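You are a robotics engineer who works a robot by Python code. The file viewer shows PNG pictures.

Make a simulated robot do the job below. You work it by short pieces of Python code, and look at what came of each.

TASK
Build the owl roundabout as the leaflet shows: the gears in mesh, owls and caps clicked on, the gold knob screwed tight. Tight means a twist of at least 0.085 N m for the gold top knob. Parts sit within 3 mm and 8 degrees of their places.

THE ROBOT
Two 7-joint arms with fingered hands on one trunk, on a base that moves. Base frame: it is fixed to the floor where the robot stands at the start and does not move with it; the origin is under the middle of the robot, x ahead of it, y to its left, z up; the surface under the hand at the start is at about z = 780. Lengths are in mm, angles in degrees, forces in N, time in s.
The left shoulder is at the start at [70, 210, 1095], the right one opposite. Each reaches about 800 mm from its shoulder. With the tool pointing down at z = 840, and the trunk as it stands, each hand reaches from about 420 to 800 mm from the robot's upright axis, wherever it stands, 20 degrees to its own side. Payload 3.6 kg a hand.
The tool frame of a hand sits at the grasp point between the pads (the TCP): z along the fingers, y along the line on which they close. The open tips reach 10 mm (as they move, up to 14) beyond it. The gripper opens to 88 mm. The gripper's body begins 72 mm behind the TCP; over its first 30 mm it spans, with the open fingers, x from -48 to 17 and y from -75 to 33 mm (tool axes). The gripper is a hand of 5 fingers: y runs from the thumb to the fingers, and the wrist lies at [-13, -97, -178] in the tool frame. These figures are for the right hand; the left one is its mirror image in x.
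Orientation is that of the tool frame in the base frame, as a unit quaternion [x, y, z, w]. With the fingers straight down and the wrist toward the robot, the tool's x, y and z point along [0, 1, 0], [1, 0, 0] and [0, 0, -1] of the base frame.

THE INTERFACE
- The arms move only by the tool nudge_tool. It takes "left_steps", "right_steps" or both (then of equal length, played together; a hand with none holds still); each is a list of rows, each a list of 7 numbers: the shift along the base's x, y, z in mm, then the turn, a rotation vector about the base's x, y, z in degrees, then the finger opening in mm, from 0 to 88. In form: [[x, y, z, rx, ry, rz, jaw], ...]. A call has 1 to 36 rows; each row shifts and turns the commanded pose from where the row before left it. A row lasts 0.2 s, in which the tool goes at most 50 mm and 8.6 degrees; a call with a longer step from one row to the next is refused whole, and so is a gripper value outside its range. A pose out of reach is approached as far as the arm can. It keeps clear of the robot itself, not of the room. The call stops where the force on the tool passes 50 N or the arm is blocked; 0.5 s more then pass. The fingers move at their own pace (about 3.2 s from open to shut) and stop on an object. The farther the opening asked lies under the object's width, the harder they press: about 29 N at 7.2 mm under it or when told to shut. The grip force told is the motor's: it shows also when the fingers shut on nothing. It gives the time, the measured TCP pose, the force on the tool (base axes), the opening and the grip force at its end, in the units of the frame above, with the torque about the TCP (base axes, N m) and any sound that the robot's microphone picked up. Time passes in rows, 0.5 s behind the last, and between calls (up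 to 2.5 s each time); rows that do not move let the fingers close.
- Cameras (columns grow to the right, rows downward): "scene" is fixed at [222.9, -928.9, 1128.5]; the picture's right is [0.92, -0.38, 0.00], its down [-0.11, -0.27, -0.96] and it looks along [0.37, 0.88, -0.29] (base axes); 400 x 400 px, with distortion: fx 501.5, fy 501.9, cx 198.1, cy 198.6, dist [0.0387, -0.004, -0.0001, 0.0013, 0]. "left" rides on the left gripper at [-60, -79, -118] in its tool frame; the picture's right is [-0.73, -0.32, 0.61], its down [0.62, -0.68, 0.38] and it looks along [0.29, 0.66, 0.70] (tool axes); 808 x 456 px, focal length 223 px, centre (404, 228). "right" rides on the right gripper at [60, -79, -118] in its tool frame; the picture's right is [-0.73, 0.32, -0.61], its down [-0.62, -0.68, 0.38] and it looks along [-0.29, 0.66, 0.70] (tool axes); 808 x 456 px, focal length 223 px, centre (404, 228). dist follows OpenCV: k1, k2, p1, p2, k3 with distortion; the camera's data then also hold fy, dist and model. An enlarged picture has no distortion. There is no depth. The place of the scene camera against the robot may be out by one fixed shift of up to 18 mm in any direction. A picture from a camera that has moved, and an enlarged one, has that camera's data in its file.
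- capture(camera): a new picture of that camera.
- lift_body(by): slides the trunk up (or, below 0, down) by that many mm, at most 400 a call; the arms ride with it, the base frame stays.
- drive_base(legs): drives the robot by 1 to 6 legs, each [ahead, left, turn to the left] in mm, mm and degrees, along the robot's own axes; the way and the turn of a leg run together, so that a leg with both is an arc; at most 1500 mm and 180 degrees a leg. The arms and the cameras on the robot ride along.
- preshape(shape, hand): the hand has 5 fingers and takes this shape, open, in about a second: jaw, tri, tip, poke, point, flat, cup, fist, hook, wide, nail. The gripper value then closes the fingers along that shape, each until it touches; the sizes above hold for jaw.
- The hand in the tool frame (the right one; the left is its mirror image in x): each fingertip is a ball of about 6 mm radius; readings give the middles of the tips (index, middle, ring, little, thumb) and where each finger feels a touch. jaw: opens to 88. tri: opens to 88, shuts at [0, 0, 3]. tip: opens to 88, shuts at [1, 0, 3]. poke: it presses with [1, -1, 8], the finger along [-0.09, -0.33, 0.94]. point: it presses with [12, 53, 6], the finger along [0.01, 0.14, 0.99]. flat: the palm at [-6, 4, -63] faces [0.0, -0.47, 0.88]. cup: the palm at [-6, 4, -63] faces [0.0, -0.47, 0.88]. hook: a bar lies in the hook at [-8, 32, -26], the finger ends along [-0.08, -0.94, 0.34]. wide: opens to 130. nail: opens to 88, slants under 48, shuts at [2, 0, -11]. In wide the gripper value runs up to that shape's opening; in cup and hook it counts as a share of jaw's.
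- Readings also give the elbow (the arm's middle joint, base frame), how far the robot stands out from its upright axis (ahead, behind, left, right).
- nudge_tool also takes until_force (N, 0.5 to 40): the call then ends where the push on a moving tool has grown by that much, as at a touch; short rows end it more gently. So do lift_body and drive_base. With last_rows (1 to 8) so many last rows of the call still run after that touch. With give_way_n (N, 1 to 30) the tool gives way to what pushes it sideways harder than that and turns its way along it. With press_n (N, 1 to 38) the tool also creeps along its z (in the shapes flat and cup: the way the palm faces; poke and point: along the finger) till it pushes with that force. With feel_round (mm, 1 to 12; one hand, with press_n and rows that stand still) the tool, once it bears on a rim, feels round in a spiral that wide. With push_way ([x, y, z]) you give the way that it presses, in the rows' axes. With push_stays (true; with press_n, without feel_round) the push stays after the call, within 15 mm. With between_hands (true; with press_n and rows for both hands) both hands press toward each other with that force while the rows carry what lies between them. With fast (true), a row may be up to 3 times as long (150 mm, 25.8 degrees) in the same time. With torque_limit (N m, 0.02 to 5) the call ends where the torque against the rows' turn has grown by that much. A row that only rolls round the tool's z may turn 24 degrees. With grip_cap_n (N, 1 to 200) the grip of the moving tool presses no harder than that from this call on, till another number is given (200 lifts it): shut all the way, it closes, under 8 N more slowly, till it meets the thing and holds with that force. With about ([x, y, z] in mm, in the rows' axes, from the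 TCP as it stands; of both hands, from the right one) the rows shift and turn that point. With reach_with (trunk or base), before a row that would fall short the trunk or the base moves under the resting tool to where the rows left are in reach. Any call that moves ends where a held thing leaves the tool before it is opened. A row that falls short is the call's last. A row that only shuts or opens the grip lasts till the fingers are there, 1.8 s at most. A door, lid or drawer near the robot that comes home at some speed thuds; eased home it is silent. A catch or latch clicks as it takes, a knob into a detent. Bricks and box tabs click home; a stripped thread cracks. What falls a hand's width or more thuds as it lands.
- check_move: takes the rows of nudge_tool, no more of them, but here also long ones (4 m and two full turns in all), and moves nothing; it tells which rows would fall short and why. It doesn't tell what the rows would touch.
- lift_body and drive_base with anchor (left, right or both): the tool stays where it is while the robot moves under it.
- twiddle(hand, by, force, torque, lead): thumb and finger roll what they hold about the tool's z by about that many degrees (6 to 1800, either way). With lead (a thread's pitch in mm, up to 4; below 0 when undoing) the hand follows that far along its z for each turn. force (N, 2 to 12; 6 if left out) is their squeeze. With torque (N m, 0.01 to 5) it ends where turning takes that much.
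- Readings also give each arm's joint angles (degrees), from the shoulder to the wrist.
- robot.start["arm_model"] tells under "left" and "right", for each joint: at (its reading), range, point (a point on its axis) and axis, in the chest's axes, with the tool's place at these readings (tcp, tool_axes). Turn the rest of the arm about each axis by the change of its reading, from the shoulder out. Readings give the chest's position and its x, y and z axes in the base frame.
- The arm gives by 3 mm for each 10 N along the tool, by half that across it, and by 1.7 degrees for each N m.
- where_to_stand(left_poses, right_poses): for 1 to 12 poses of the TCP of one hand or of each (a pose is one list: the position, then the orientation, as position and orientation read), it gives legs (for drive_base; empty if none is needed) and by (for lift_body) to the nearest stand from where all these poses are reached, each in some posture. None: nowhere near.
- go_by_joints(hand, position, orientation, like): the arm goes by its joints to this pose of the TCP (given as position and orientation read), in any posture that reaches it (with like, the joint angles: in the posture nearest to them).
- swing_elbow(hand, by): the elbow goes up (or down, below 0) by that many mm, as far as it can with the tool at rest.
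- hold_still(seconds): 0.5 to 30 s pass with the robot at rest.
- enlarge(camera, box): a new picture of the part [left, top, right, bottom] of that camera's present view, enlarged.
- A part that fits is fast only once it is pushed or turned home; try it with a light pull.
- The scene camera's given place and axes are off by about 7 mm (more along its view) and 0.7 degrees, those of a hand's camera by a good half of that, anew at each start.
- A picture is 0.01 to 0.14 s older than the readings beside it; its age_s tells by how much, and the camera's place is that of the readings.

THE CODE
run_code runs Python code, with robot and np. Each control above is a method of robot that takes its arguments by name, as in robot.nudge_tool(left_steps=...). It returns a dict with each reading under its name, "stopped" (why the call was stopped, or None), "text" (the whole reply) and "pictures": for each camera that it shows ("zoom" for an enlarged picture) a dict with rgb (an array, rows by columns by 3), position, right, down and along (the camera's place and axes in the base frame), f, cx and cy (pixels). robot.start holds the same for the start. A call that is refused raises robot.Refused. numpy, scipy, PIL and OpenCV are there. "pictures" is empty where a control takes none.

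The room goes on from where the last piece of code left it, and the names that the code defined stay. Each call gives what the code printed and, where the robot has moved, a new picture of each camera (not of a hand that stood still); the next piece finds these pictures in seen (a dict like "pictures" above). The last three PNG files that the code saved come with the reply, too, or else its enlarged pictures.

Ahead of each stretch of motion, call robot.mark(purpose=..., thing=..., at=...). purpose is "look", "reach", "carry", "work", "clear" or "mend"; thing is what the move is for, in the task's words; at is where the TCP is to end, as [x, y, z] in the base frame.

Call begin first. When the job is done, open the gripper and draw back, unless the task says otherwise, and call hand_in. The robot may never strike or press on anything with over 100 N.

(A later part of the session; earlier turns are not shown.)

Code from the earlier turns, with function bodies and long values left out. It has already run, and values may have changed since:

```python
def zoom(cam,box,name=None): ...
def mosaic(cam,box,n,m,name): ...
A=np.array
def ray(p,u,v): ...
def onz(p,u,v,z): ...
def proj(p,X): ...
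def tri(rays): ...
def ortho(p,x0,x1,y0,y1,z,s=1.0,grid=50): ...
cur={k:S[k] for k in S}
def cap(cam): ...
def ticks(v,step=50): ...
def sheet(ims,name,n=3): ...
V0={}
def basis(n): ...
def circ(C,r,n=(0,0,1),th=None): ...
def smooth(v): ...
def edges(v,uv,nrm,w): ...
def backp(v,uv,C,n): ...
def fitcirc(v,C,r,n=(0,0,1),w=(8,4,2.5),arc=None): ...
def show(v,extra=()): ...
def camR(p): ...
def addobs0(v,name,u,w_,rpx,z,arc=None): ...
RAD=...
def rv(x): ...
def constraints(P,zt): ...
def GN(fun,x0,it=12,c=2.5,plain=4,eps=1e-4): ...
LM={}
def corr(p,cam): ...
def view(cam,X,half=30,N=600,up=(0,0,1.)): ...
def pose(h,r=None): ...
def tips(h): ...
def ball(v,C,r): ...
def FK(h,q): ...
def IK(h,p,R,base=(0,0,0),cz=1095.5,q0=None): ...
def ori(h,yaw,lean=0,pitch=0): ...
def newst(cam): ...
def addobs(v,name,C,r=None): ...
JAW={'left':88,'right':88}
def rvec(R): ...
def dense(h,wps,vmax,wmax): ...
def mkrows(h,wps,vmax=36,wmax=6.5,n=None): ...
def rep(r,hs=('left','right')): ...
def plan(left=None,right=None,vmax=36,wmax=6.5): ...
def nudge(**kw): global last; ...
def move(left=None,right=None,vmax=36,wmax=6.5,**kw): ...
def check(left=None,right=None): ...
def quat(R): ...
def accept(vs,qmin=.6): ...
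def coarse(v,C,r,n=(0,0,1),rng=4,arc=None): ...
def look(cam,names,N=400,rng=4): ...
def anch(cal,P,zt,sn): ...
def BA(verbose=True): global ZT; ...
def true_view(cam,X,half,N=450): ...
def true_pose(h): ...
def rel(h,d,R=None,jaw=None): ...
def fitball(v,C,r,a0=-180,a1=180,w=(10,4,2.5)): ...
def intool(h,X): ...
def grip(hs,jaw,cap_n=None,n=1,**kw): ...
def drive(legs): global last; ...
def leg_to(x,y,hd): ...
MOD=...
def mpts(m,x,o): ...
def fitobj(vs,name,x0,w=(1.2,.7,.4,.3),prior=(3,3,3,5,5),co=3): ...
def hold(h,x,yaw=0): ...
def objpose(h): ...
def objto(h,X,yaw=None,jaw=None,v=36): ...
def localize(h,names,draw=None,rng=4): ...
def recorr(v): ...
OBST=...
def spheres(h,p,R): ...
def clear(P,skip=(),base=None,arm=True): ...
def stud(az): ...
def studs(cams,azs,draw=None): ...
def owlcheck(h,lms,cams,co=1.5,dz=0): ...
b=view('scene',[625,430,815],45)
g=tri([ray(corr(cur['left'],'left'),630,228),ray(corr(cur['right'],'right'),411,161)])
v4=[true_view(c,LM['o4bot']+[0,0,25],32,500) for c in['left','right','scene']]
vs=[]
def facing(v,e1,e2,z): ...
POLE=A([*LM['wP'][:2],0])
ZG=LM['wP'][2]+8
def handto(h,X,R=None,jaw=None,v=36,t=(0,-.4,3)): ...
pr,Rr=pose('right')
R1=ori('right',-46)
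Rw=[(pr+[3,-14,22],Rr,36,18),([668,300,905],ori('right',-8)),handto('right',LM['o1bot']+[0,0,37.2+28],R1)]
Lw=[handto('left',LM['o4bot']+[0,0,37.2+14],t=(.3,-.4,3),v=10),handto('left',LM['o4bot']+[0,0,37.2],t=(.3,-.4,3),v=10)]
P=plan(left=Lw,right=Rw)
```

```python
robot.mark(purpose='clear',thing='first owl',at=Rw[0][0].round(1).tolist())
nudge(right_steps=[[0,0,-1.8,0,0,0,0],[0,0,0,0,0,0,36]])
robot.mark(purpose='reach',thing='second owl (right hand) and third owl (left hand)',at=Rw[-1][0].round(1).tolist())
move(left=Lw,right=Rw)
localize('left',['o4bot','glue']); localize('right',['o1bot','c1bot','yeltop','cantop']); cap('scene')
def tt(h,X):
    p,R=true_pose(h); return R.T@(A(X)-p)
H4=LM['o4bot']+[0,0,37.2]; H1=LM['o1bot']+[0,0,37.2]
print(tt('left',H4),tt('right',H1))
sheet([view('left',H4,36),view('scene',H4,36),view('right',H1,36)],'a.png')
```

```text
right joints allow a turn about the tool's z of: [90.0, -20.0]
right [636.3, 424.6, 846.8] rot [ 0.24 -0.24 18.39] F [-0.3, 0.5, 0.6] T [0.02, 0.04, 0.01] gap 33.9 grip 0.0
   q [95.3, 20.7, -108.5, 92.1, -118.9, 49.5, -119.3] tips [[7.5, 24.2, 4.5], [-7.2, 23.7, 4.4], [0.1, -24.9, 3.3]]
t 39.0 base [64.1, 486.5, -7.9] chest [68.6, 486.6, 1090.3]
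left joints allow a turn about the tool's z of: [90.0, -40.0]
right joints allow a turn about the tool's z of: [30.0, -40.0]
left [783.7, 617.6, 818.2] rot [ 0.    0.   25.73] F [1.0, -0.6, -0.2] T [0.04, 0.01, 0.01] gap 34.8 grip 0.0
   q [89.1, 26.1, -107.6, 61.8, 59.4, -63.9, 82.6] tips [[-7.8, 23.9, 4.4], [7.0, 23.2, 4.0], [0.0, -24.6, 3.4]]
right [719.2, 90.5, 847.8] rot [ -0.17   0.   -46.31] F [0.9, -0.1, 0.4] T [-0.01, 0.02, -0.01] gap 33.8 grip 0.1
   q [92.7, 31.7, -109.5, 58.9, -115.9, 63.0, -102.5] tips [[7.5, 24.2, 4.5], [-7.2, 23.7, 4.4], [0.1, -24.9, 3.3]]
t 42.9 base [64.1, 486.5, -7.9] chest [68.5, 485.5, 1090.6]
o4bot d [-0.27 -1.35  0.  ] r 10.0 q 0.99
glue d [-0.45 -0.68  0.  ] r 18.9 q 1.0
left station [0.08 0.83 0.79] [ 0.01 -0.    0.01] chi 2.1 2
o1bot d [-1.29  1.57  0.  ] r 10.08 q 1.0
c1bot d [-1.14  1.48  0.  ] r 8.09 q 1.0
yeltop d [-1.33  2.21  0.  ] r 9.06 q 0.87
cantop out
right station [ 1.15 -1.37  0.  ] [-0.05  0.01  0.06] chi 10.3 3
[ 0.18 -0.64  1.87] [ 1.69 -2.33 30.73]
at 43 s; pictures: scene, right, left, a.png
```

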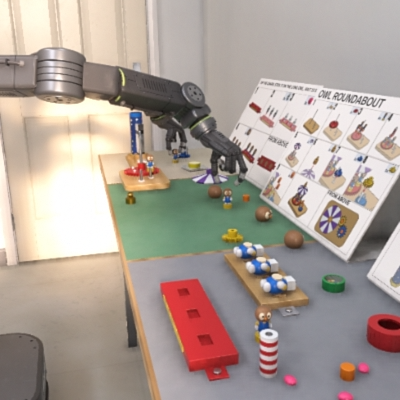

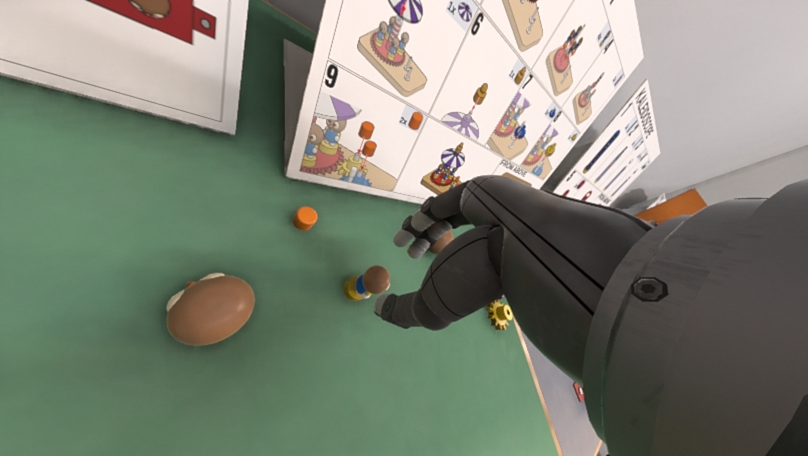

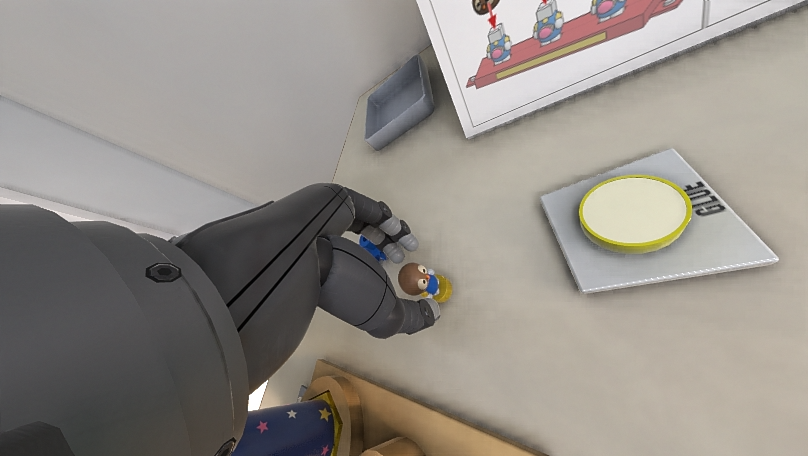

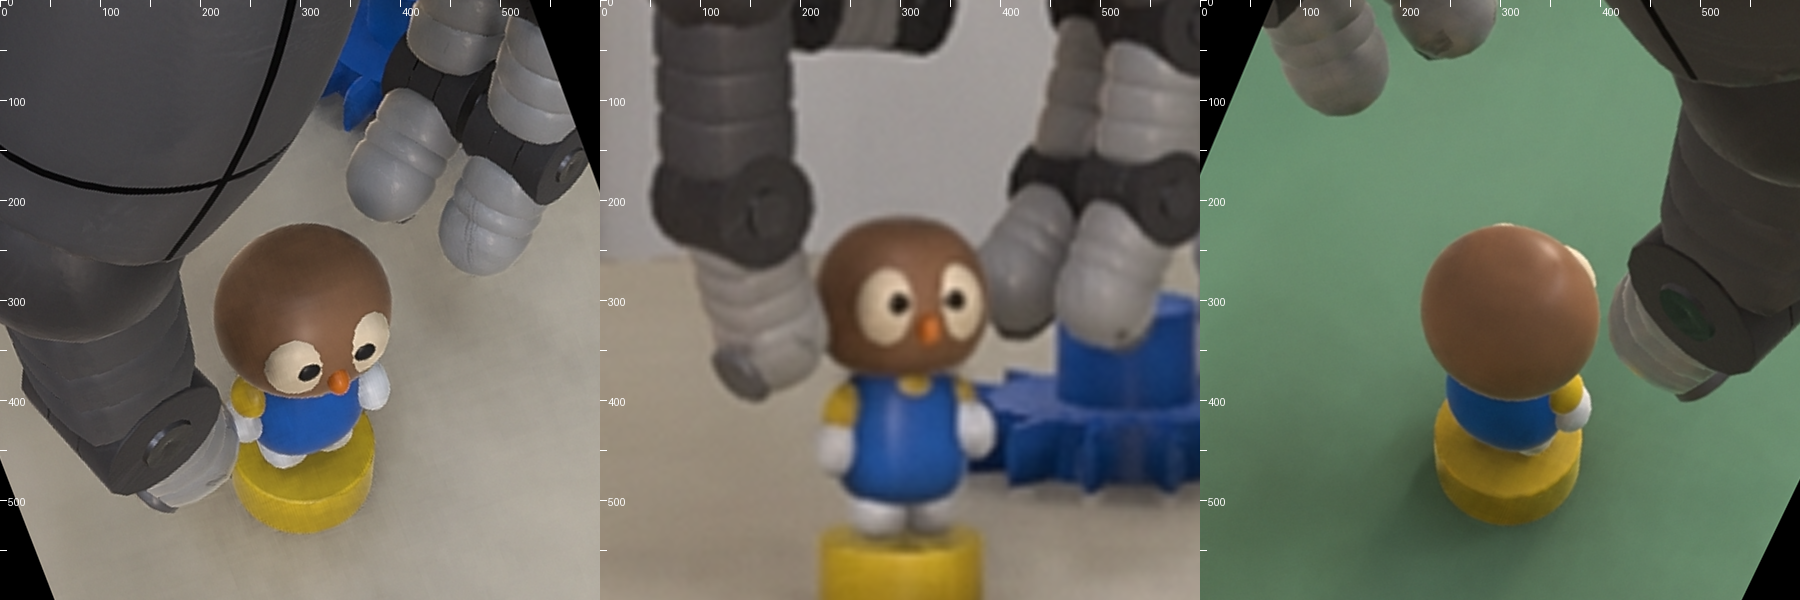

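```python
move(left=[rel('left',[0,0,1])],right=[handto('right',H1+[0,0,14],t=(-.3,-.4,3),v=14),handto('right',H1,t=(-.3,-.4,3),v=14)])
localize('right',['o1bot','c1bot','yeltop']); e=tt('right',H1); print(e)
if np.linalg.norm(e-[-.3,-.4,3])<1.4:
    grip(['left','right'],0,12)
    localize('left',['glue']); localize('right',['c1bot','yeltop']); cap('scene')
    va=[true_view(c,H4-[0,0,15],36) for c in['left','scene']]; vb=[true_view(c,H1-[0,0,15],36) for c in['right','scene']]
    xa=fitobj(va,'owl',[*LM['o4bot'],0,0],co=1.5); xb=fitobj(vb,'owl',[*LM['o1bot'],0,0],co=1.5)
    sheet([show(v) for v in va+vb],'a.png',2)
```

```text
left joints allow a turn about the tool's z of: [90.0, -40.0]
right joints allow a turn about the tool's z of: [30.0, -40.0]
left [784.9, 617.5, 820.0] rot [ 0.    0.   25.73] F [0.0, 0.4, 0.2] T [-0.03, -0.01, 0.0] gap 34.8 grip 0.1
   q [89.2, 26.2, -107.5, 61.9, 59.4, -64.0, 82.6] tips [[-7.8, 23.9, 4.4], [7.0, 23.2, 4.0], [0.0, -24.6, 3.4]]
right [720.4, 93.3, 820.6] rot [ -0.17   0.   -46.31] F [0.6, -0.4, -0.5] T [-0.01, 0.03, 0.0] gap 33.8 grip 0.0
   q [89.8, 30.3, -110.0, 56.7, -117.0, 60.6, -101.2] tips [[7.5, 24.2, 4.5], [-7.2, 23.7, 4.4], [0.1, -24.9, 3.3]]
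t 44.2 base [64.1, 486.5, -7.9] chest [68.5, 485.4, 1090.6]
o1bot d [0.39 0.75 0.  ] r 10.07 q 1.0
c1bot d [0.5  0.75 0.  ] r 8.07 q 1.0
yeltop d [-0.54 -4.95  0.  ] r 9.0 q 0.0
skip yeltop
right station [-0.36 -0.76 -0.13] [-0.02  0.01  0.  ] chi 2.3 2
[-0.5   0.52  3.35]
left_mean force: [0.06, -0.14, 0.14]
left_touch: [[-5.0, 7.4, 4.1], [5.4, 7.8, 3.8], -, -, [0.2, -12.0, 2.4]]
right_mean force: [0.11, -0.18, 0.03]
right_touch: [[4.6, 4.8, 5.0], [-6.1, 7.7, 3.3], -, -, [-2.0, -10.7, 3.2]]
left joints allow a turn about the tool's z of: [90.0, -40.0]
right joints allow a turn about the tool's z of: [30.0, -40.0]
left [785.0, 617.6, 819.9] rot [ 0.    0.   25.73] F [-0.1, -0.6, 0.2] T [-0.01, -0.03, 0.05] gap 12.8 grip 8.8
   q [89.2, 26.2, -107.5, 61.9, 59.4, -64.0, 82.6] tips [[-7.0, 9.6, 4.2], [7.9, 12.4, 3.2], [-0.3, -16.2, 2.4]]
right [720.9, 93.3, 820.4] rot [ -0.17   0.   -46.31] F [-0.7, 0.6, 0.4] T [0.03, 0.01, -0.01] gap 12.0 grip 12.1
   q [89.8, 30.2, -110.0, 56.5, -117.0, 60.6, -101.3] tips [[7.4, 8.2, 2.6], [-6.9, 11.7, 2.8], [0.4, -15.1, 2.1]]
t 46.1 base [64.1, 486.5, -7.9] chest [68.5, 485.5, 1090.6]
glue d [ 0.45 -0.39  0.  ] r 19.05 q 1.0
left station [-0.3   0.3  -0.23] [ 0.01  0.01 -0.  ] chi 0.5 1
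c1bot d [0.6  0.67 0.  ] r 8.09 q 1.0
yeltop d [-2.23 -8.89  0.  ] r 9.0 q 0.0
skip yeltop
right station [-0.55 -0.6   0.02] [-0.01  0.01 -0.01] chi 1.8 1
owl [782.4  619.79 779.86   0.73   1.5 ] q [0.56, 0.39] sd [0.07 0.1  0.08 0.22 0.17]
owl [718.1   92.18 781.22  -0.79   0.87] q [0.38, 0.51] sd [0.06 0.11 0.06 0.28 0.18]
at 46 s; pictures: scene, right, left, a.png
```

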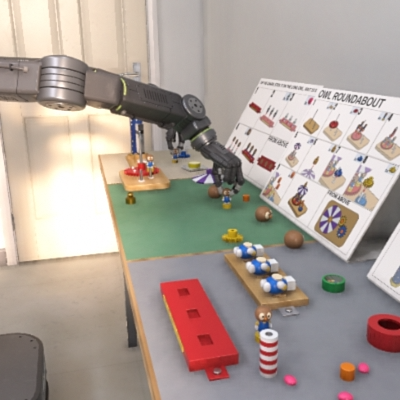

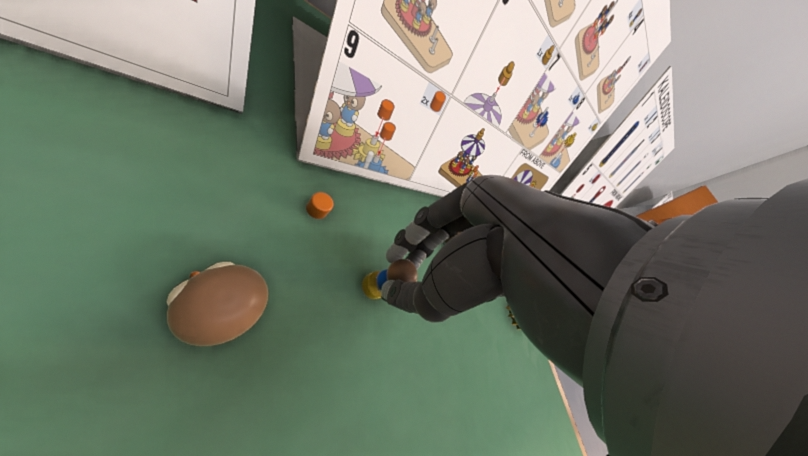

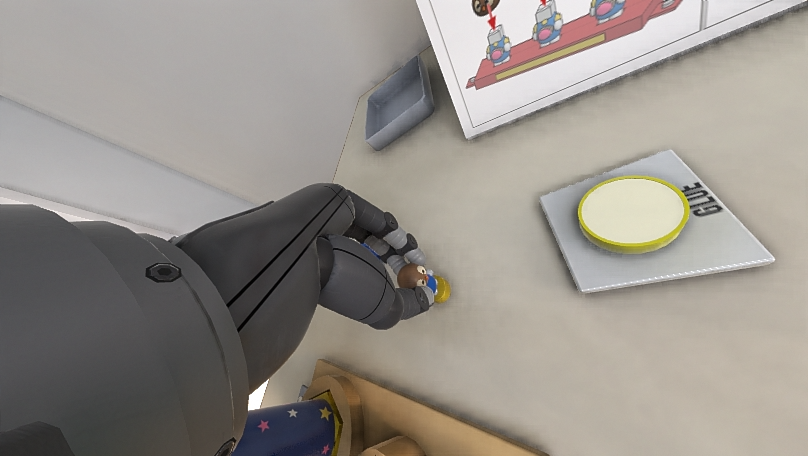

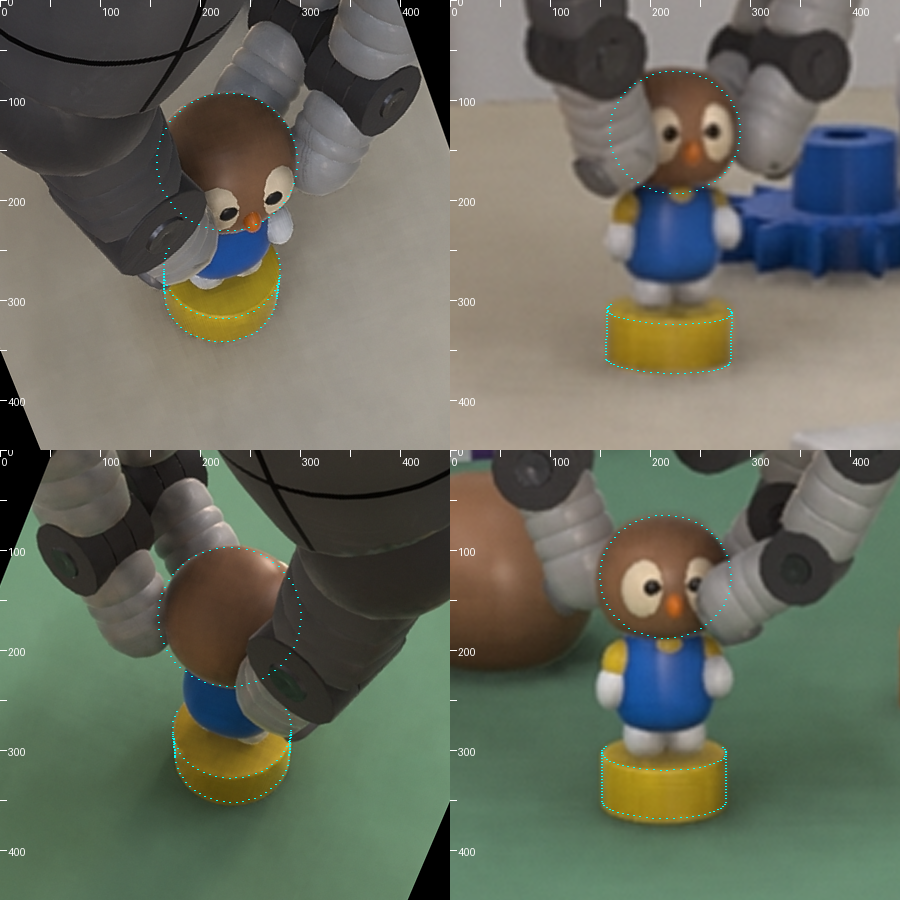

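```python
MOD['owl']=dict(c=[(0.1,10,'b'),(8.7,9.95,'n')],s=[(0.5,8.2,10)],ball=(37.2,10.45))
for v in va+vb: v['ov']=[]
xa=fitobj(va,'owl',[*LM['o4bot'],0,0],co=1.5); xb=fitobj(vb,'owl',[*LM['o1bot'],0,0],co=1.5)
fa=facing(va[0],(229,213),(273,198),817); print(fa)
hold('left',xa,fa); hold('right',xb,-109)
del OBST['o1'],OBST['o4']; OBST['owlA']=(*stud(-52.5)[:2],855,11); OBST['pole']=(*POLE[:2],921,4)
pl,Rl=pose('left'); pr,Rr=pose('right')
Lw=[(pl+[0,0,35],Rl,None,15),objto('left',[735,590,865],-98)]
Rw=[(pr+[0,0,35],Rr,None,18),objto('right',[660,230,860],-104),objto('right',stud(-142.5)+[-6,-22,846],-98),objto('right',stud(-142.5)+[0,0,ZG+9.5],-98,v=14)]
P=plan(left=Lw,right=Rw); clear(P); print(robot.check_move(**P)['text'])
```

```text
owl [782.35 619.73 779.94   0.63   1.62] q [0.6, 0.45] sd [0.07 0.09 0.08 0.24 0.17]
owl [718.14  92.3  780.49  -0.43   0.22] q [0.48, 0.56] sd [0.05 0.09 0.06 0.27 0.19]
-92.12397644132047
in tool [ 2.64 -1.31 39.73]
in tool [-1.71 -1.28 39.95]
{('left', 'prism'): (26, 0, 17), ('right', 'owlA'): (1, 16, 0), ('right', 'pole'): (13, 16, 12)} hands 48 14 rows 17
every row is in reach
left fingertips at the last pose, as now bent (base frame): [[746.0, 585.0, 902.0], [744.0, 600.0, 902.0], [722.0, 606.0, 956.0], [717.0, 615.0, 960.0], [720.0, 583.0, 903.0]]
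right fingertips at the last pose, as now bent (base frame): [[605.0, 435.0, 855.0], [600.0, 421.0, 854.0], [577.0, 419.0, 909.0], [571.0, 413.0, 914.0], [582.0, 442.0, 856.0]]
at 46 s; pictures: scene
```

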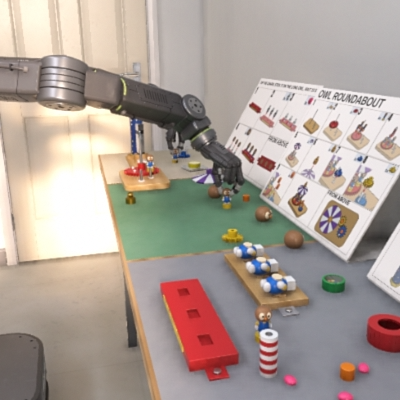

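```python
robot.mark(purpose='carry',thing='second owl',at=Rw[-1][0].round(1).tolist())
nudge(**P)
localize('right',['wA','wB','cantop','knobrim','glue','c1bot']); localize('left',['glue','cantop','wA','wB','blutop']); cap('scene')
sp2=studs(['right'],[128,38]); sp3=studs(['scene'],[-142],'b.png')
x0=objpose('right')[0]; print(x0)
ov=[true_view(c,x0[:3]+[0,0,18],34,600) for c in['right','scene']]
xo=fitobj(ov,'owl',x0,co=1.5)
sheet([show(v) for v in ov],'a.png')
```

```text
left_touch: [[-5.2, 6.7, 3.7], [6.3, 7.3, 4.2], -, -, [1.4, -11.7, 2.3]]
right_touch: [[5.0, 4.9, 3.6], [-6.3, 8.1, 3.2], -, -, [-1.8, -10.7, 2.3]]
left joints allow a turn about the tool's z of: [110.0, -50.0]
right joints allow a turn about the tool's z of: [50.0, -70.0]
left [734.3, 588.9, 905.4] rot [-1.14 -1.47 19.95] F [-0.7, 0.3, 0.0] T [0.0, 0.03, 0.0] gap 13.6 grip 9.2
   q [102.4, 32.7, -110.4, 84.1, 62.6, -70.5, 87.4] tips [[-7.0, 9.6, 4.2], [6.5, 12.0, 4.1], [-0.3, -16.2, 2.4]]
right [594.8, 432.5, 855.9] rot [  0.41  -0.08 -34.97] F [-0.2, 1.2, -0.3] T [0.03, -0.04, 0.03] gap 12.0 grip 12.2
   q [109.9, 1.8, -122.9, 93.3, -105.7, 74.2, -57.7] tips [[7.4, 8.2, 2.6], [-6.9, 11.7, 2.8], [-1.2, -14.8, 1.7]]
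t 51.0 base [64.1, 486.5, -7.9] chest [67.4, 485.9, 1089.2]
wA d [ 2.07 -1.99  0.  ] r 9.04 q 0.12
wB d [0.84 4.53 0.  ] r 8.65 q 0.12
cantop d [0.17 0.27 0.  ] r 11.02 q 0.91
knobrim d [0.13 0.65 0.  ] r 12.55 q 0.78
glue d [0.68 0.14 0.  ] r 18.36 q 0.57
c1bot d [2.62 3.91 0.  ] r 7.55 q 0.23
skip wA
skip wB
skip glue
skip c1bot
right station [-0.1  -0.31  0.04] [-0.02  0.02  0.02] chi 0.8 2
glue d [-0.25  0.79  0.  ] r 18.93 q 1.0
cantop out
wA out
wB out
blutop d [-2.27 -4.73  0.  ] r 8.88 q 0.11
skip blutop
left station [ 0.13 -0.65  0.12] [-0.02 -0.01 -0.01] chi 1.3 1
stud [598.12 476.21 807.68   0.     0.  ] q [0.99] sd [0.04 0.05 0.05 0.01 0.01]
   az 126.3 r 31.79
stud [642.88 468.89 807.68   0.     0.  ] q [0.88] sd [0.06 0.05 0.05 0.01 0.01]
   az 35.2 r 31.72
stud [591.02 431.4  807.68  -0.     0.  ] q [0.74] sd [0.1  0.31 0.05 0.01 0.01]
   az -143.5 r 32.28
[592.77 431.73 815.99   0.05  -0.09]
owl [592.48 431.21 816.83   0.15  -0.41] q [0.37, 0.64] sd [0.06 0.11 0.05 0.27 0.17]
at 51 s; pictures: scene, right, left, b.png, a.png
```

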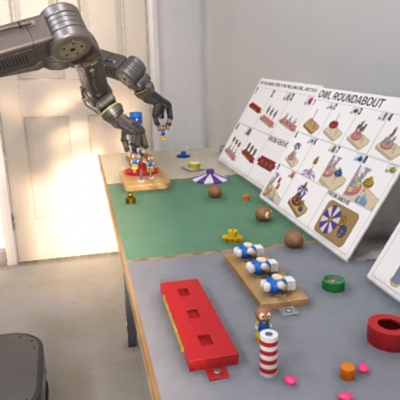

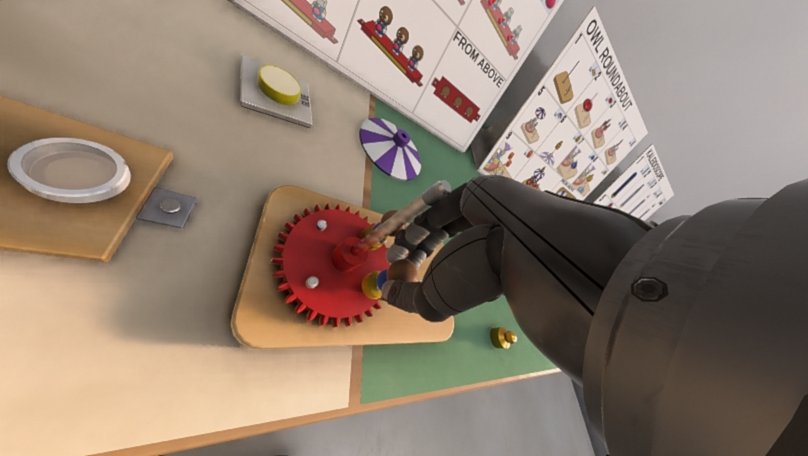

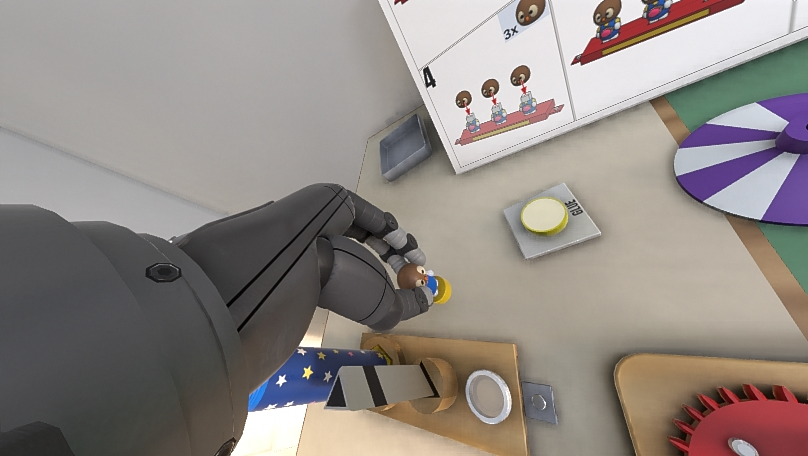

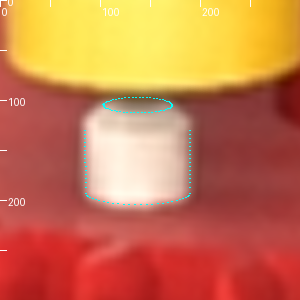

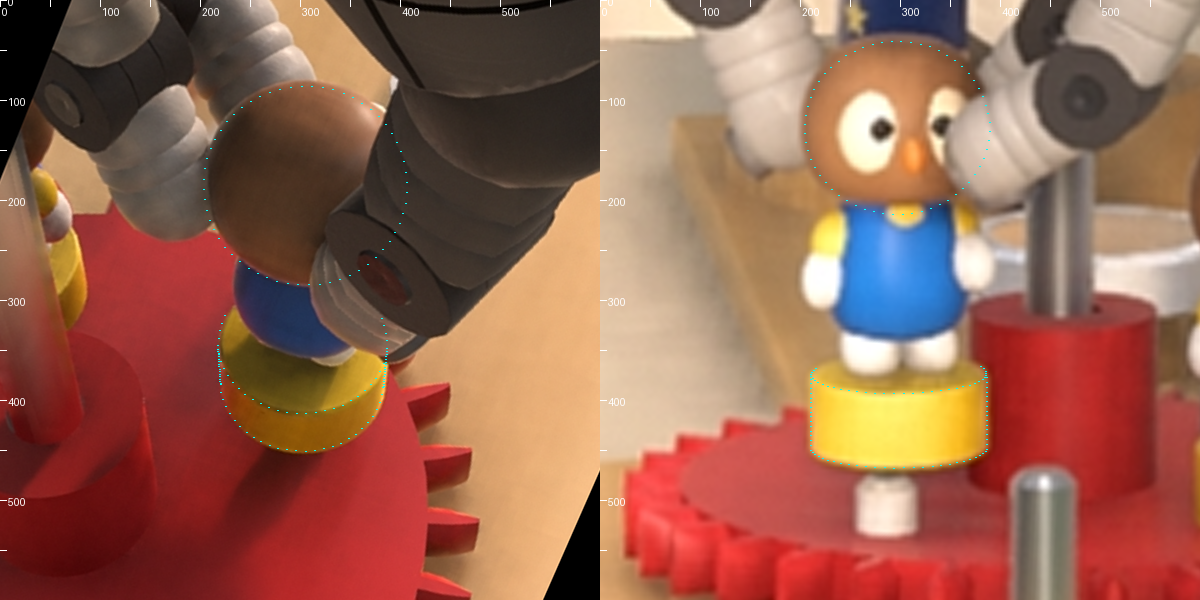

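```python
def press_owl(h,xo,tg,name,f=5):
    d=A(tg[:2])-xo[:2]; depth=xo[2]-ZG+2.5; n=int(np.ceil((depth-1)/1.5))
    robot.mark(purpose='work',thing=name,at=(pose(h)[0]+[*d,ZG-xo[2]]).round(1).tolist())
    rows=[[float(d[0]),float(d[1]),-1,0,0,0,0]]+[[0,0,-float(depth-1)/n,0,0,0,0]]*n
    r=nudge(**{h+'_steps':rows},until_force=f)
    cap('scene'); X=A([*tg[:2],ZG+12]); ims=[view('scene',X,45)]
    if 'snap' in r['text'] or 'click' in r['text']:
        nudge(**{h+'_steps':[[0,0,1.2,0,0,0,0]]*3}); cap('scene'); ims.append(view('scene',X,45))
    cap(h); ims.append(view(h,X,45)); sheet(ims,'a.png')
hold('right',xo,-98)
press_owl('right',xo,[590.9,431.45],'second owl')
```

```text
in tool [-2.31 -1.22 39.11]
left_touch: [[-5.4, 7.9, 3.6], [6.4, 8.4, 4.2], -, -, [1.2, -12.1, 3.2]]
right_touch: [[4.8, 4.9, 4.1], [-5.8, 8.0, 2.7], -, -, [-1.8, -10.2, 2.3]]
right joints allow a turn about the tool's z of: [50.0, -70.0]
heard: snap
right [591.1, 433.1, 846.7] rot [  0.41  -0.08 -34.97] F [0.1, 0.3, 1.1] T [0.0, -0.01, 0.0] gap 12.1 grip 12.6
   q [108.9, 1.4, -123.5, 93.5, -106.7, 73.9, -56.4] tips [[7.4, 8.2, 2.6], [-6.9, 11.7, 2.8], [-1.2, -14.8, 1.7]]
t 53.5 base [64.1, 486.5, -7.9] chest [67.3, 486.0, 1089.2]
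left_touch: [[-4.7, 6.9, 3.9], [5.8, 7.9, 4.0], -, -, [1.0, -11.3, 3.3]]
right_touch: [[4.2, 6.0, 3.6], [-5.7, 8.6, 3.9], -, -, [-1.8, -10.8, 3.7]]
right joints allow a turn about the tool's z of: [50.0, -70.0]
right [592.3, 433.8, 849.6] rot [  0.41  -0.08 -34.97] F [0.6, 1.3, -0.6] T [0.01, -0.01, -0.01] gap 12.0 grip 12.3
   q [109.2, 1.6, -123.3, 93.7, -106.5, 74.0, -56.7] tips [[7.4, 8.2, 2.6], [-6.9, 11.7, 2.8], [-1.2, -14.8, 1.7]]
t 54.6 base [64.1, 486.5, -7.9] chest [67.6, 486.2, 1089.2]
at 55 s; pictures: scene, right, a.png
```

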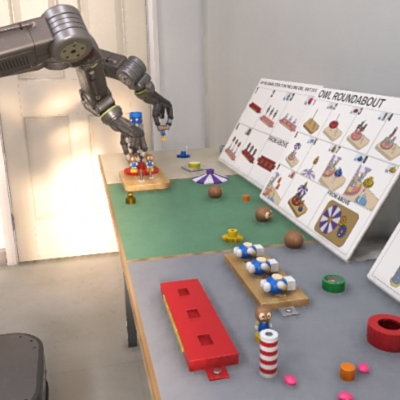

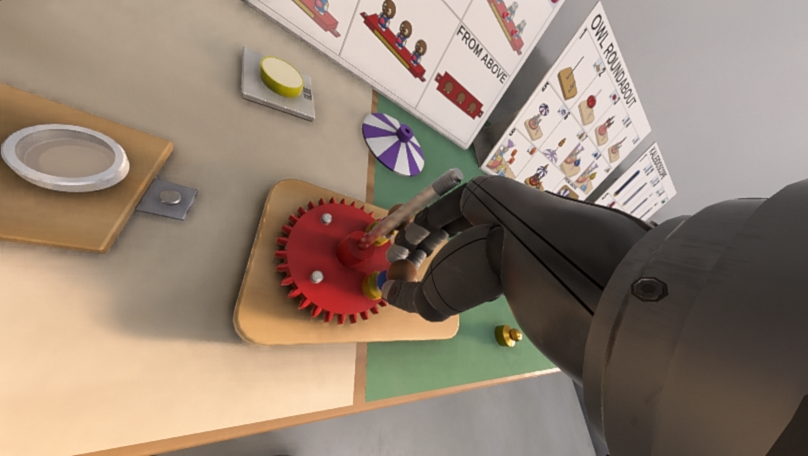

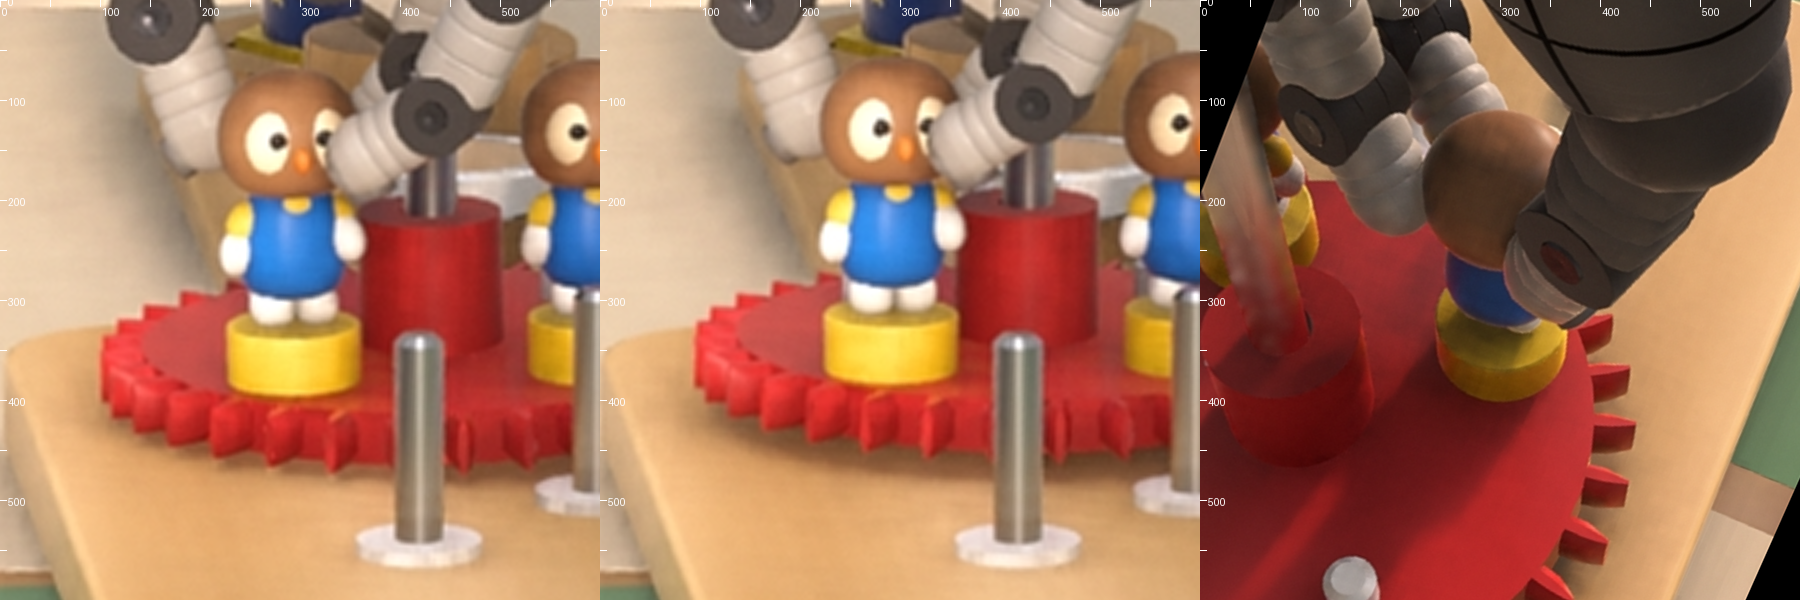

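```python
pr,Rr=pose('right')
Rw=[(pr+[-4,-8,26],Rr,24,16),([570,360,895],ori('right',-18),30),([560,275,900],ori('right',10),36)]
Lw=[objto('left',[700,575,866],-98,v=8),objto('left',stud(126.3)+[-2,22,858],-98),objto('left',stud(126.3)+[0,0,ZG+9.5],-98,v=14)]
OBST['owlB']=(*stud(-143.5)[:2],855,11)
P=plan(left=Lw,right=Rw); clear(P); print(robot.check_move(**P)['text'])
```

```text
{('left', 'pole'): (14, 13, 5), ('left', 'owlB'): (20, 13, 2), ('right', 'pole'): (12, 0, 12), ('right', 'A'): (29, 0, 1), ('right', 'owlA'): (3, 0, 0), ('right', 'owlB'): (5, 0, 2)} hands 2 9 rows 14
every row is in reach
left fingertips at the last pose, as now bent (base frame): [[609.0, 471.0, 854.0], [607.0, 485.0, 854.0], [586.0, 493.0, 912.0], [581.0, 503.0, 916.0], [583.0, 469.0, 855.0]]
right fingertips at the last pose, as now bent (base frame): [[567.0, 284.0, 897.0], [573.0, 270.0, 897.0], [559.0, 253.0, 954.0], [560.0, 243.0, 958.0], [546.0, 271.0, 898.0]]
at 55 s; pictures: scene
```

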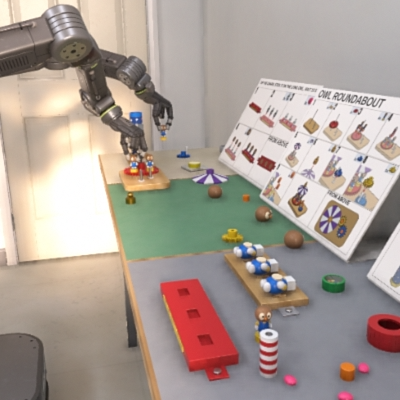

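```python
def stagger(Lw,Rw,dl=0,dr=0,**k):
    lr=[[0]*6+[JAW['left']]]*dl+mkrows('left',Lw,**k); rr=[[0]*6+[JAW['right']]]*dr+mkrows('right',Rw,**k); n=max(len(lr),len(rr))
    return dict(left_steps=lr+[[0]*6+[lr[-1][6]]]*(n-len(lr)),right_steps=rr+[[0]*6+[rr[-1][6]]]*(n-len(rr)))
robot.mark(purpose='clear',thing='second owl',at=[560,275,900])
nudge(right_steps=[[0,0,-1.5,0,0,0,0],[0,0,0,0,0,0,24]])
localize('right',['cantop','knobrim']); sp2=studs(['right'],[126,35])
Lw=[objto('left',[*(sp2[126][:2]+[2,22]),858],-98),objto('left',[*sp2[126][:2],ZG+9.5],-98,v=14)]
P=stagger(Lw,Rw,dl=5); clear(P,arm=False)
robot.mark(purpose='carry',thing='third owl',at=Lw[-1][0].round(1).tolist())
nudge(**P)
localize('right',['wA','wB','cantop','knobrim','glue','blutop']); localize('left',['glue','cantop','wA','wB']); cap('scene')
sp2=studs(['right'],[126,35],'b.png'); sp3=studs(['left'],[35])
x0=objpose('left')[0]; print(x0)
ov=[true_view(c,x0[:3]+[0,0,18],34,600) for c in['left','right','scene']]
xo=fitobj(ov[:2],'owl',x0,co=1.5)
sheet([show(v) for v in ov],'a.png')
```

```text
left_touch: [[-5.6, 6.7, 3.8], [6.8, 8.3, 4.5], -, -, [1.3, -11.9, 3.2]]
right joints allow a turn about the tool's z of: [50.0, -70.0]
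right [594.0, 433.7, 848.3] rot [  0.41  -0.08 -34.97] F [0.8, 0.2, -0.1] T [-0.02, -0.03, -0.02] gap 23.3 grip 0.1
   q [109.1, 1.5, -123.3, 93.5, -106.5, 74.0, -56.7] tips [[8.1, 18.4, 4.1], [-7.0, 17.5, 3.7], [0.2, -18.9, 1.9]]
t 56.4 base [64.1, 486.5, -7.9] chest [67.4, 486.0, 1089.2]
cantop d [0.18 0.27 0.  ] r 11.04 q 0.93
knobrim d [-0.5   0.46  0.  ] r 12.58 q 0.78
right station [ 0.3  -0.69 -0.27] [-0.01  0.02  0.03] chi 2.5 2
stud [597.35 476.63 807.68   0.     0.  ] q [0.97] sd [0.05 0.05 0.05 0.01 0.01]
   az 127.0 r 32.59
stud [642.04 468.84 807.68   0.     0.  ] q [0.85] sd [0.06 0.05 0.05 0.01 0.01]
   az 36.0 r 31.01
{('left', 'pole'): (15, 14, 5), ('left', 'owlB'): (20, 14, 2), ('right', 'pole'): (12, 0, 12), ('right', 'A'): (28, 0, 1), ('right', 'owlA'): (2, 0, 0), ('right', 'owlB'): (4, 0, 2)} hands 48 2 rows 15
left_touch: [[-5.4, 6.1, 4.0], [7.2, 7.5, 4.8], -, -, [2.2, -12.3, 2.8]]
left joints allow a turn about the tool's z of: [70.0, -60.0]
right joints allow a turn about the tool's z of: [110.0, -30.0]
left [596.9, 475.3, 858.1] rot [-0.98 -1.47 19.88] F [0.6, -0.3, -0.5] T [0.0, -0.04, -0.01] gap 11.0 grip 12.4
   q [112.5, 14.8, -126.5, 106.0, 66.7, -72.6, 124.8] tips [[-7.2, 8.8, 2.6], [9.0, 11.6, 4.2], [0.9, -14.4, 1.7]]
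right [559.6, 275.7, 899.8] rot [-0.24 -0.08  9.82] F [1.0, -1.1, 0.2] T [-0.02, -0.02, -0.01] gap 34.0 grip 0.0
   q [116.0, 47.0, -123.7, 118.1, -116.9, 48.5, -114.0] tips [[6.8, 24.0, 3.4], [-7.3, 23.8, 3.5], [0.9, -24.7, 1.9]]
t 60.7 base [64.1, 486.5, -7.9] chest [67.9, 483.3, 1090.3]
wA d [ 0.17 -0.96  0.  ] r 9.0 q 0.77
wB d [ 0.32 -0.93  0.  ] r 8.98 q 0.72
cantop d [ 0.13 -0.77  0.  ] r 10.97 q 0.91
knobrim d [ 0.82 -0.43  0.  ] r 12.52 q 0.98
glue d [ 0.74 -1.23  0.  ] r 18.29 q 0.64
blutop out
skip glue
right station [-0.65  0.61  0.74] [ 0.04  0.04 -0.02] chi 6.7 4
glue d [-0.7   0.27  0.  ] r 18.94 q 0.83
cantop d [-0.57  0.82  0.  ] r 10.99 q 0.94
wA d [-0.52  0.69  0.  ] r 9.0 q 0.77
wB d [-0.44  0.65  0.  ] r 9.0 q 0.73
left station [ 0.35 -0.64  0.22] [ 0.   -0.    0.01] chi 3.7 4
stud [597.93 477.1  807.68  -0.     0.  ] q [0.43] sd [0.09 0.1  0.05 0.01 0.01]
   az 125.7 r 32.63
stud [646.99 468.46 807.68   0.     0.  ] q [0.38] sd [0.11 0.12 0.05 0.01 0.01]
   az 30.7 r 34.93
stud [645.25 469.39 807.68  -0.    -0.  ] q [0.24] sd [0.28 0.18 0.05 0.01 0.01]
   az 33.6 r 33.96
[596.23 476.21 818.52   0.07  -0.07]
owl [595.89 476.73 817.78  -1.86   0.77] q [0.66, 0.61] sd [0.1  0.13 0.23 0.23 0.2 ]
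at 61 s; pictures: scene, right, left, b.png, a.png
```

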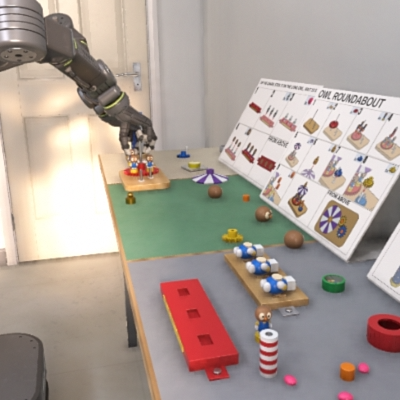

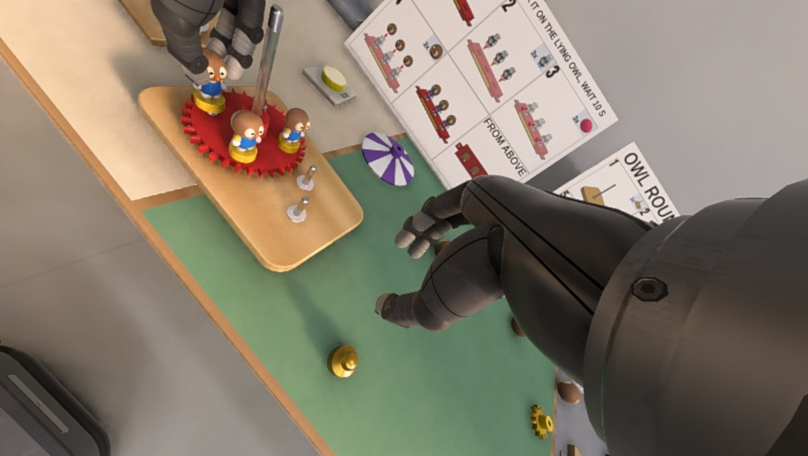

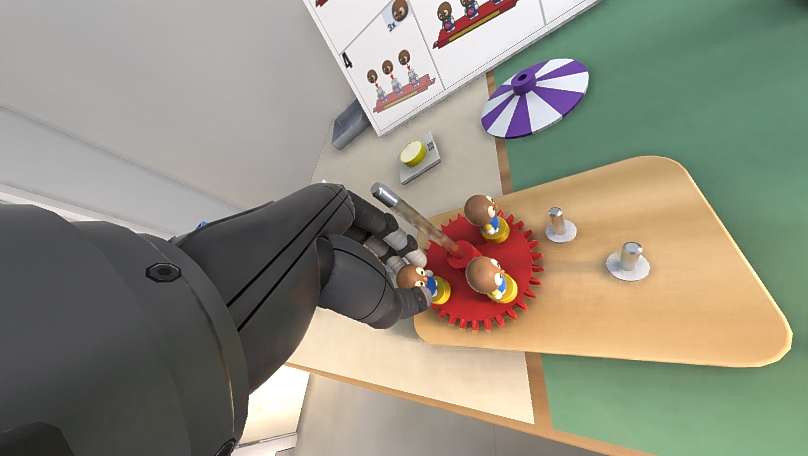

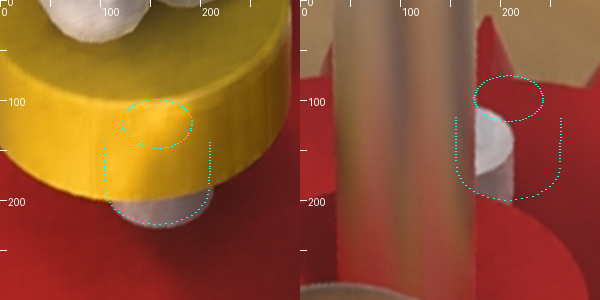

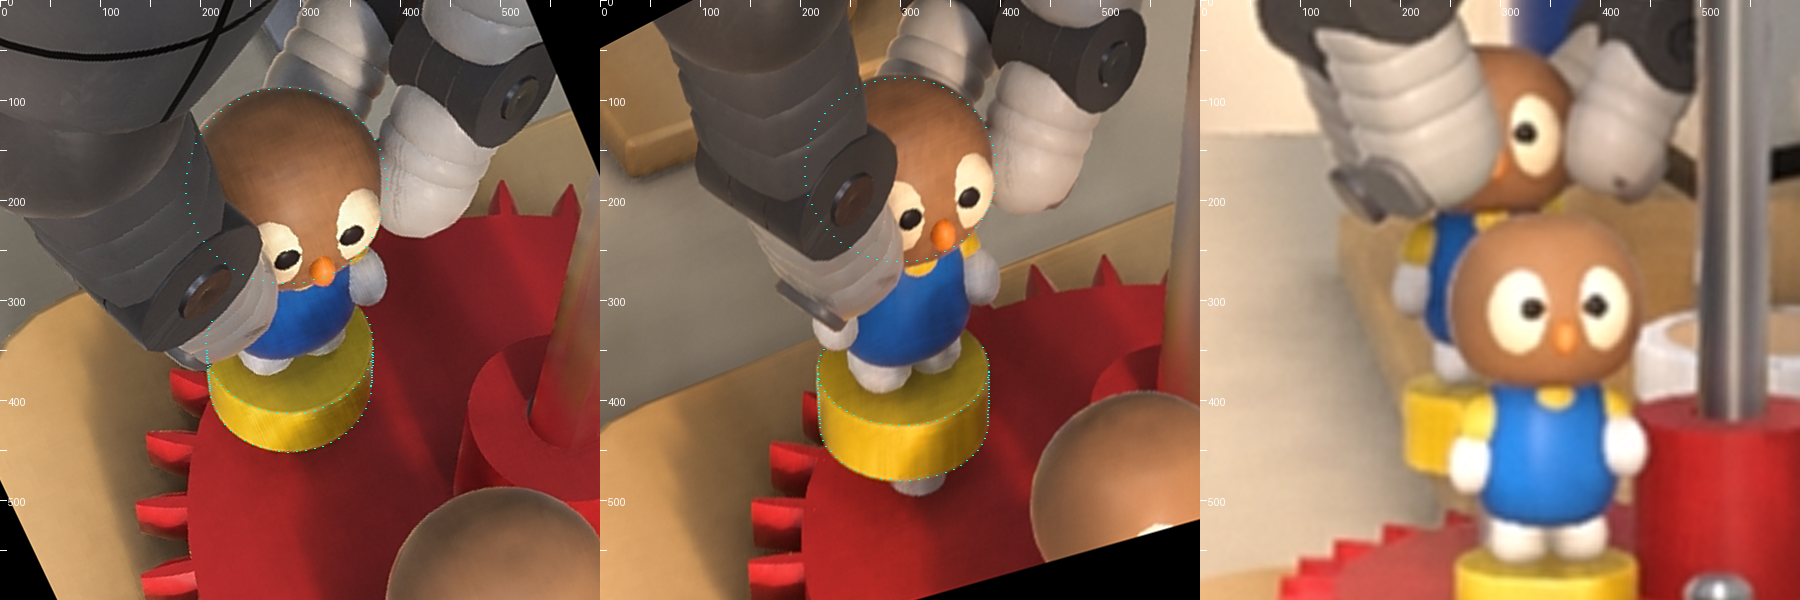

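```python
f3=facing(ov[0],(287,259),(351,235),855); print(f3,facing(ov[1],(310,219),(369,197),855))
def press_owl(h,tg,name,yaw=-98.5,f=5,cams=None):
    z=objpose(h)[0][2]; w=objto(h,[*tg[:2],z-1],yaw); p,R=pose(h); d=w[0]-p; dr=rvec(w[1]@R.T); depth=z-ZG+2.5; n=int(np.ceil((depth-1)/1.5)); print(d,dr)
    robot.mark(purpose='work',thing=name,at=(p+[*d[:2],ZG-z]).round(1).tolist())
    rows=[[*map(float,d),*map(float,dr),0]]+[[0,0,-float(depth-1)/n,0,0,0,0]]*n
    r=nudge(**{h+'_steps':rows},until_force=f); cams=cams or ['scene',h]; X=A([*tg[:2],ZG+12])
    for c in cams: cap(c)
    ims=[view(c,X,45) for c in cams]
    if 'snap' in r['text'] or 'click' in r['text']:
        nudge(**{h+'_steps':[[0,0,1.2,0,0,0,0]]*3})
        for c in cams: cap(c)
        ims+=[view(c,X,45) for c in cams]
    sheet(ims,'a.png',len(cams))
hold('left',A([595.8,476.6,818,-1.3,0.7]),f3)
press_owl('left',[597.8,476.8],'third owl',cams=['scene','right'])
```

```text
-98.72355656957066 -98.02935909216603
in tool [ 3.16 -1.6  40.24]
[ 1.52 -0.71 -1.04] [ 1.3  -0.7   0.22]
left_touch: [[-5.2, 6.0, 3.9], [7.4, 8.4, 4.5], -, -, [1.5, -11.8, 2.5]]
left joints allow a turn about the tool's z of: [70.0, -60.0]
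heard: snap
left [598.2, 474.1, 846.5] rot [ 0.41 -2.36 19.88] F [0.2, 1.3, 4.2] T [0.02, 0.0, 0.02] gap 11.3 grip 12.1
   q [111.5, 13.0, -127.8, 104.7, 65.9, -72.7, 125.6] tips [[-7.2, 8.8, 2.6], [8.5, 11.5, 4.1], [-0.1, -16.1, 2.2]]
t 63.1 base [64.1, 486.5, -7.9] chest [66.4, 484.3, 1089.4]
left_touch: [[-5.5, 6.3, 3.8], [7.7, 8.1, 4.5], -, -, [2.7, -12.1, 3.4]]
left joints allow a turn about the tool's z of: [70.0, -60.0]
left [599.0, 473.9, 848.6] rot [ 0.41 -2.2  19.79] F [1.3, 0.4, -0.3] T [-0.04, 0.03, 0.03] gap 11.7 grip 11.8
   q [111.7, 13.0, -127.7, 104.8, 66.2, -72.7, 125.5] tips [[-7.2, 8.8, 2.6], [8.5, 11.5, 4.1], [-0.2, -14.4, 2.3]]
t 64.3 base [64.1, 486.4, -7.9] chest [68.3, 483.8, 1089.4]
at 64 s; pictures: scene, left, a.png
```

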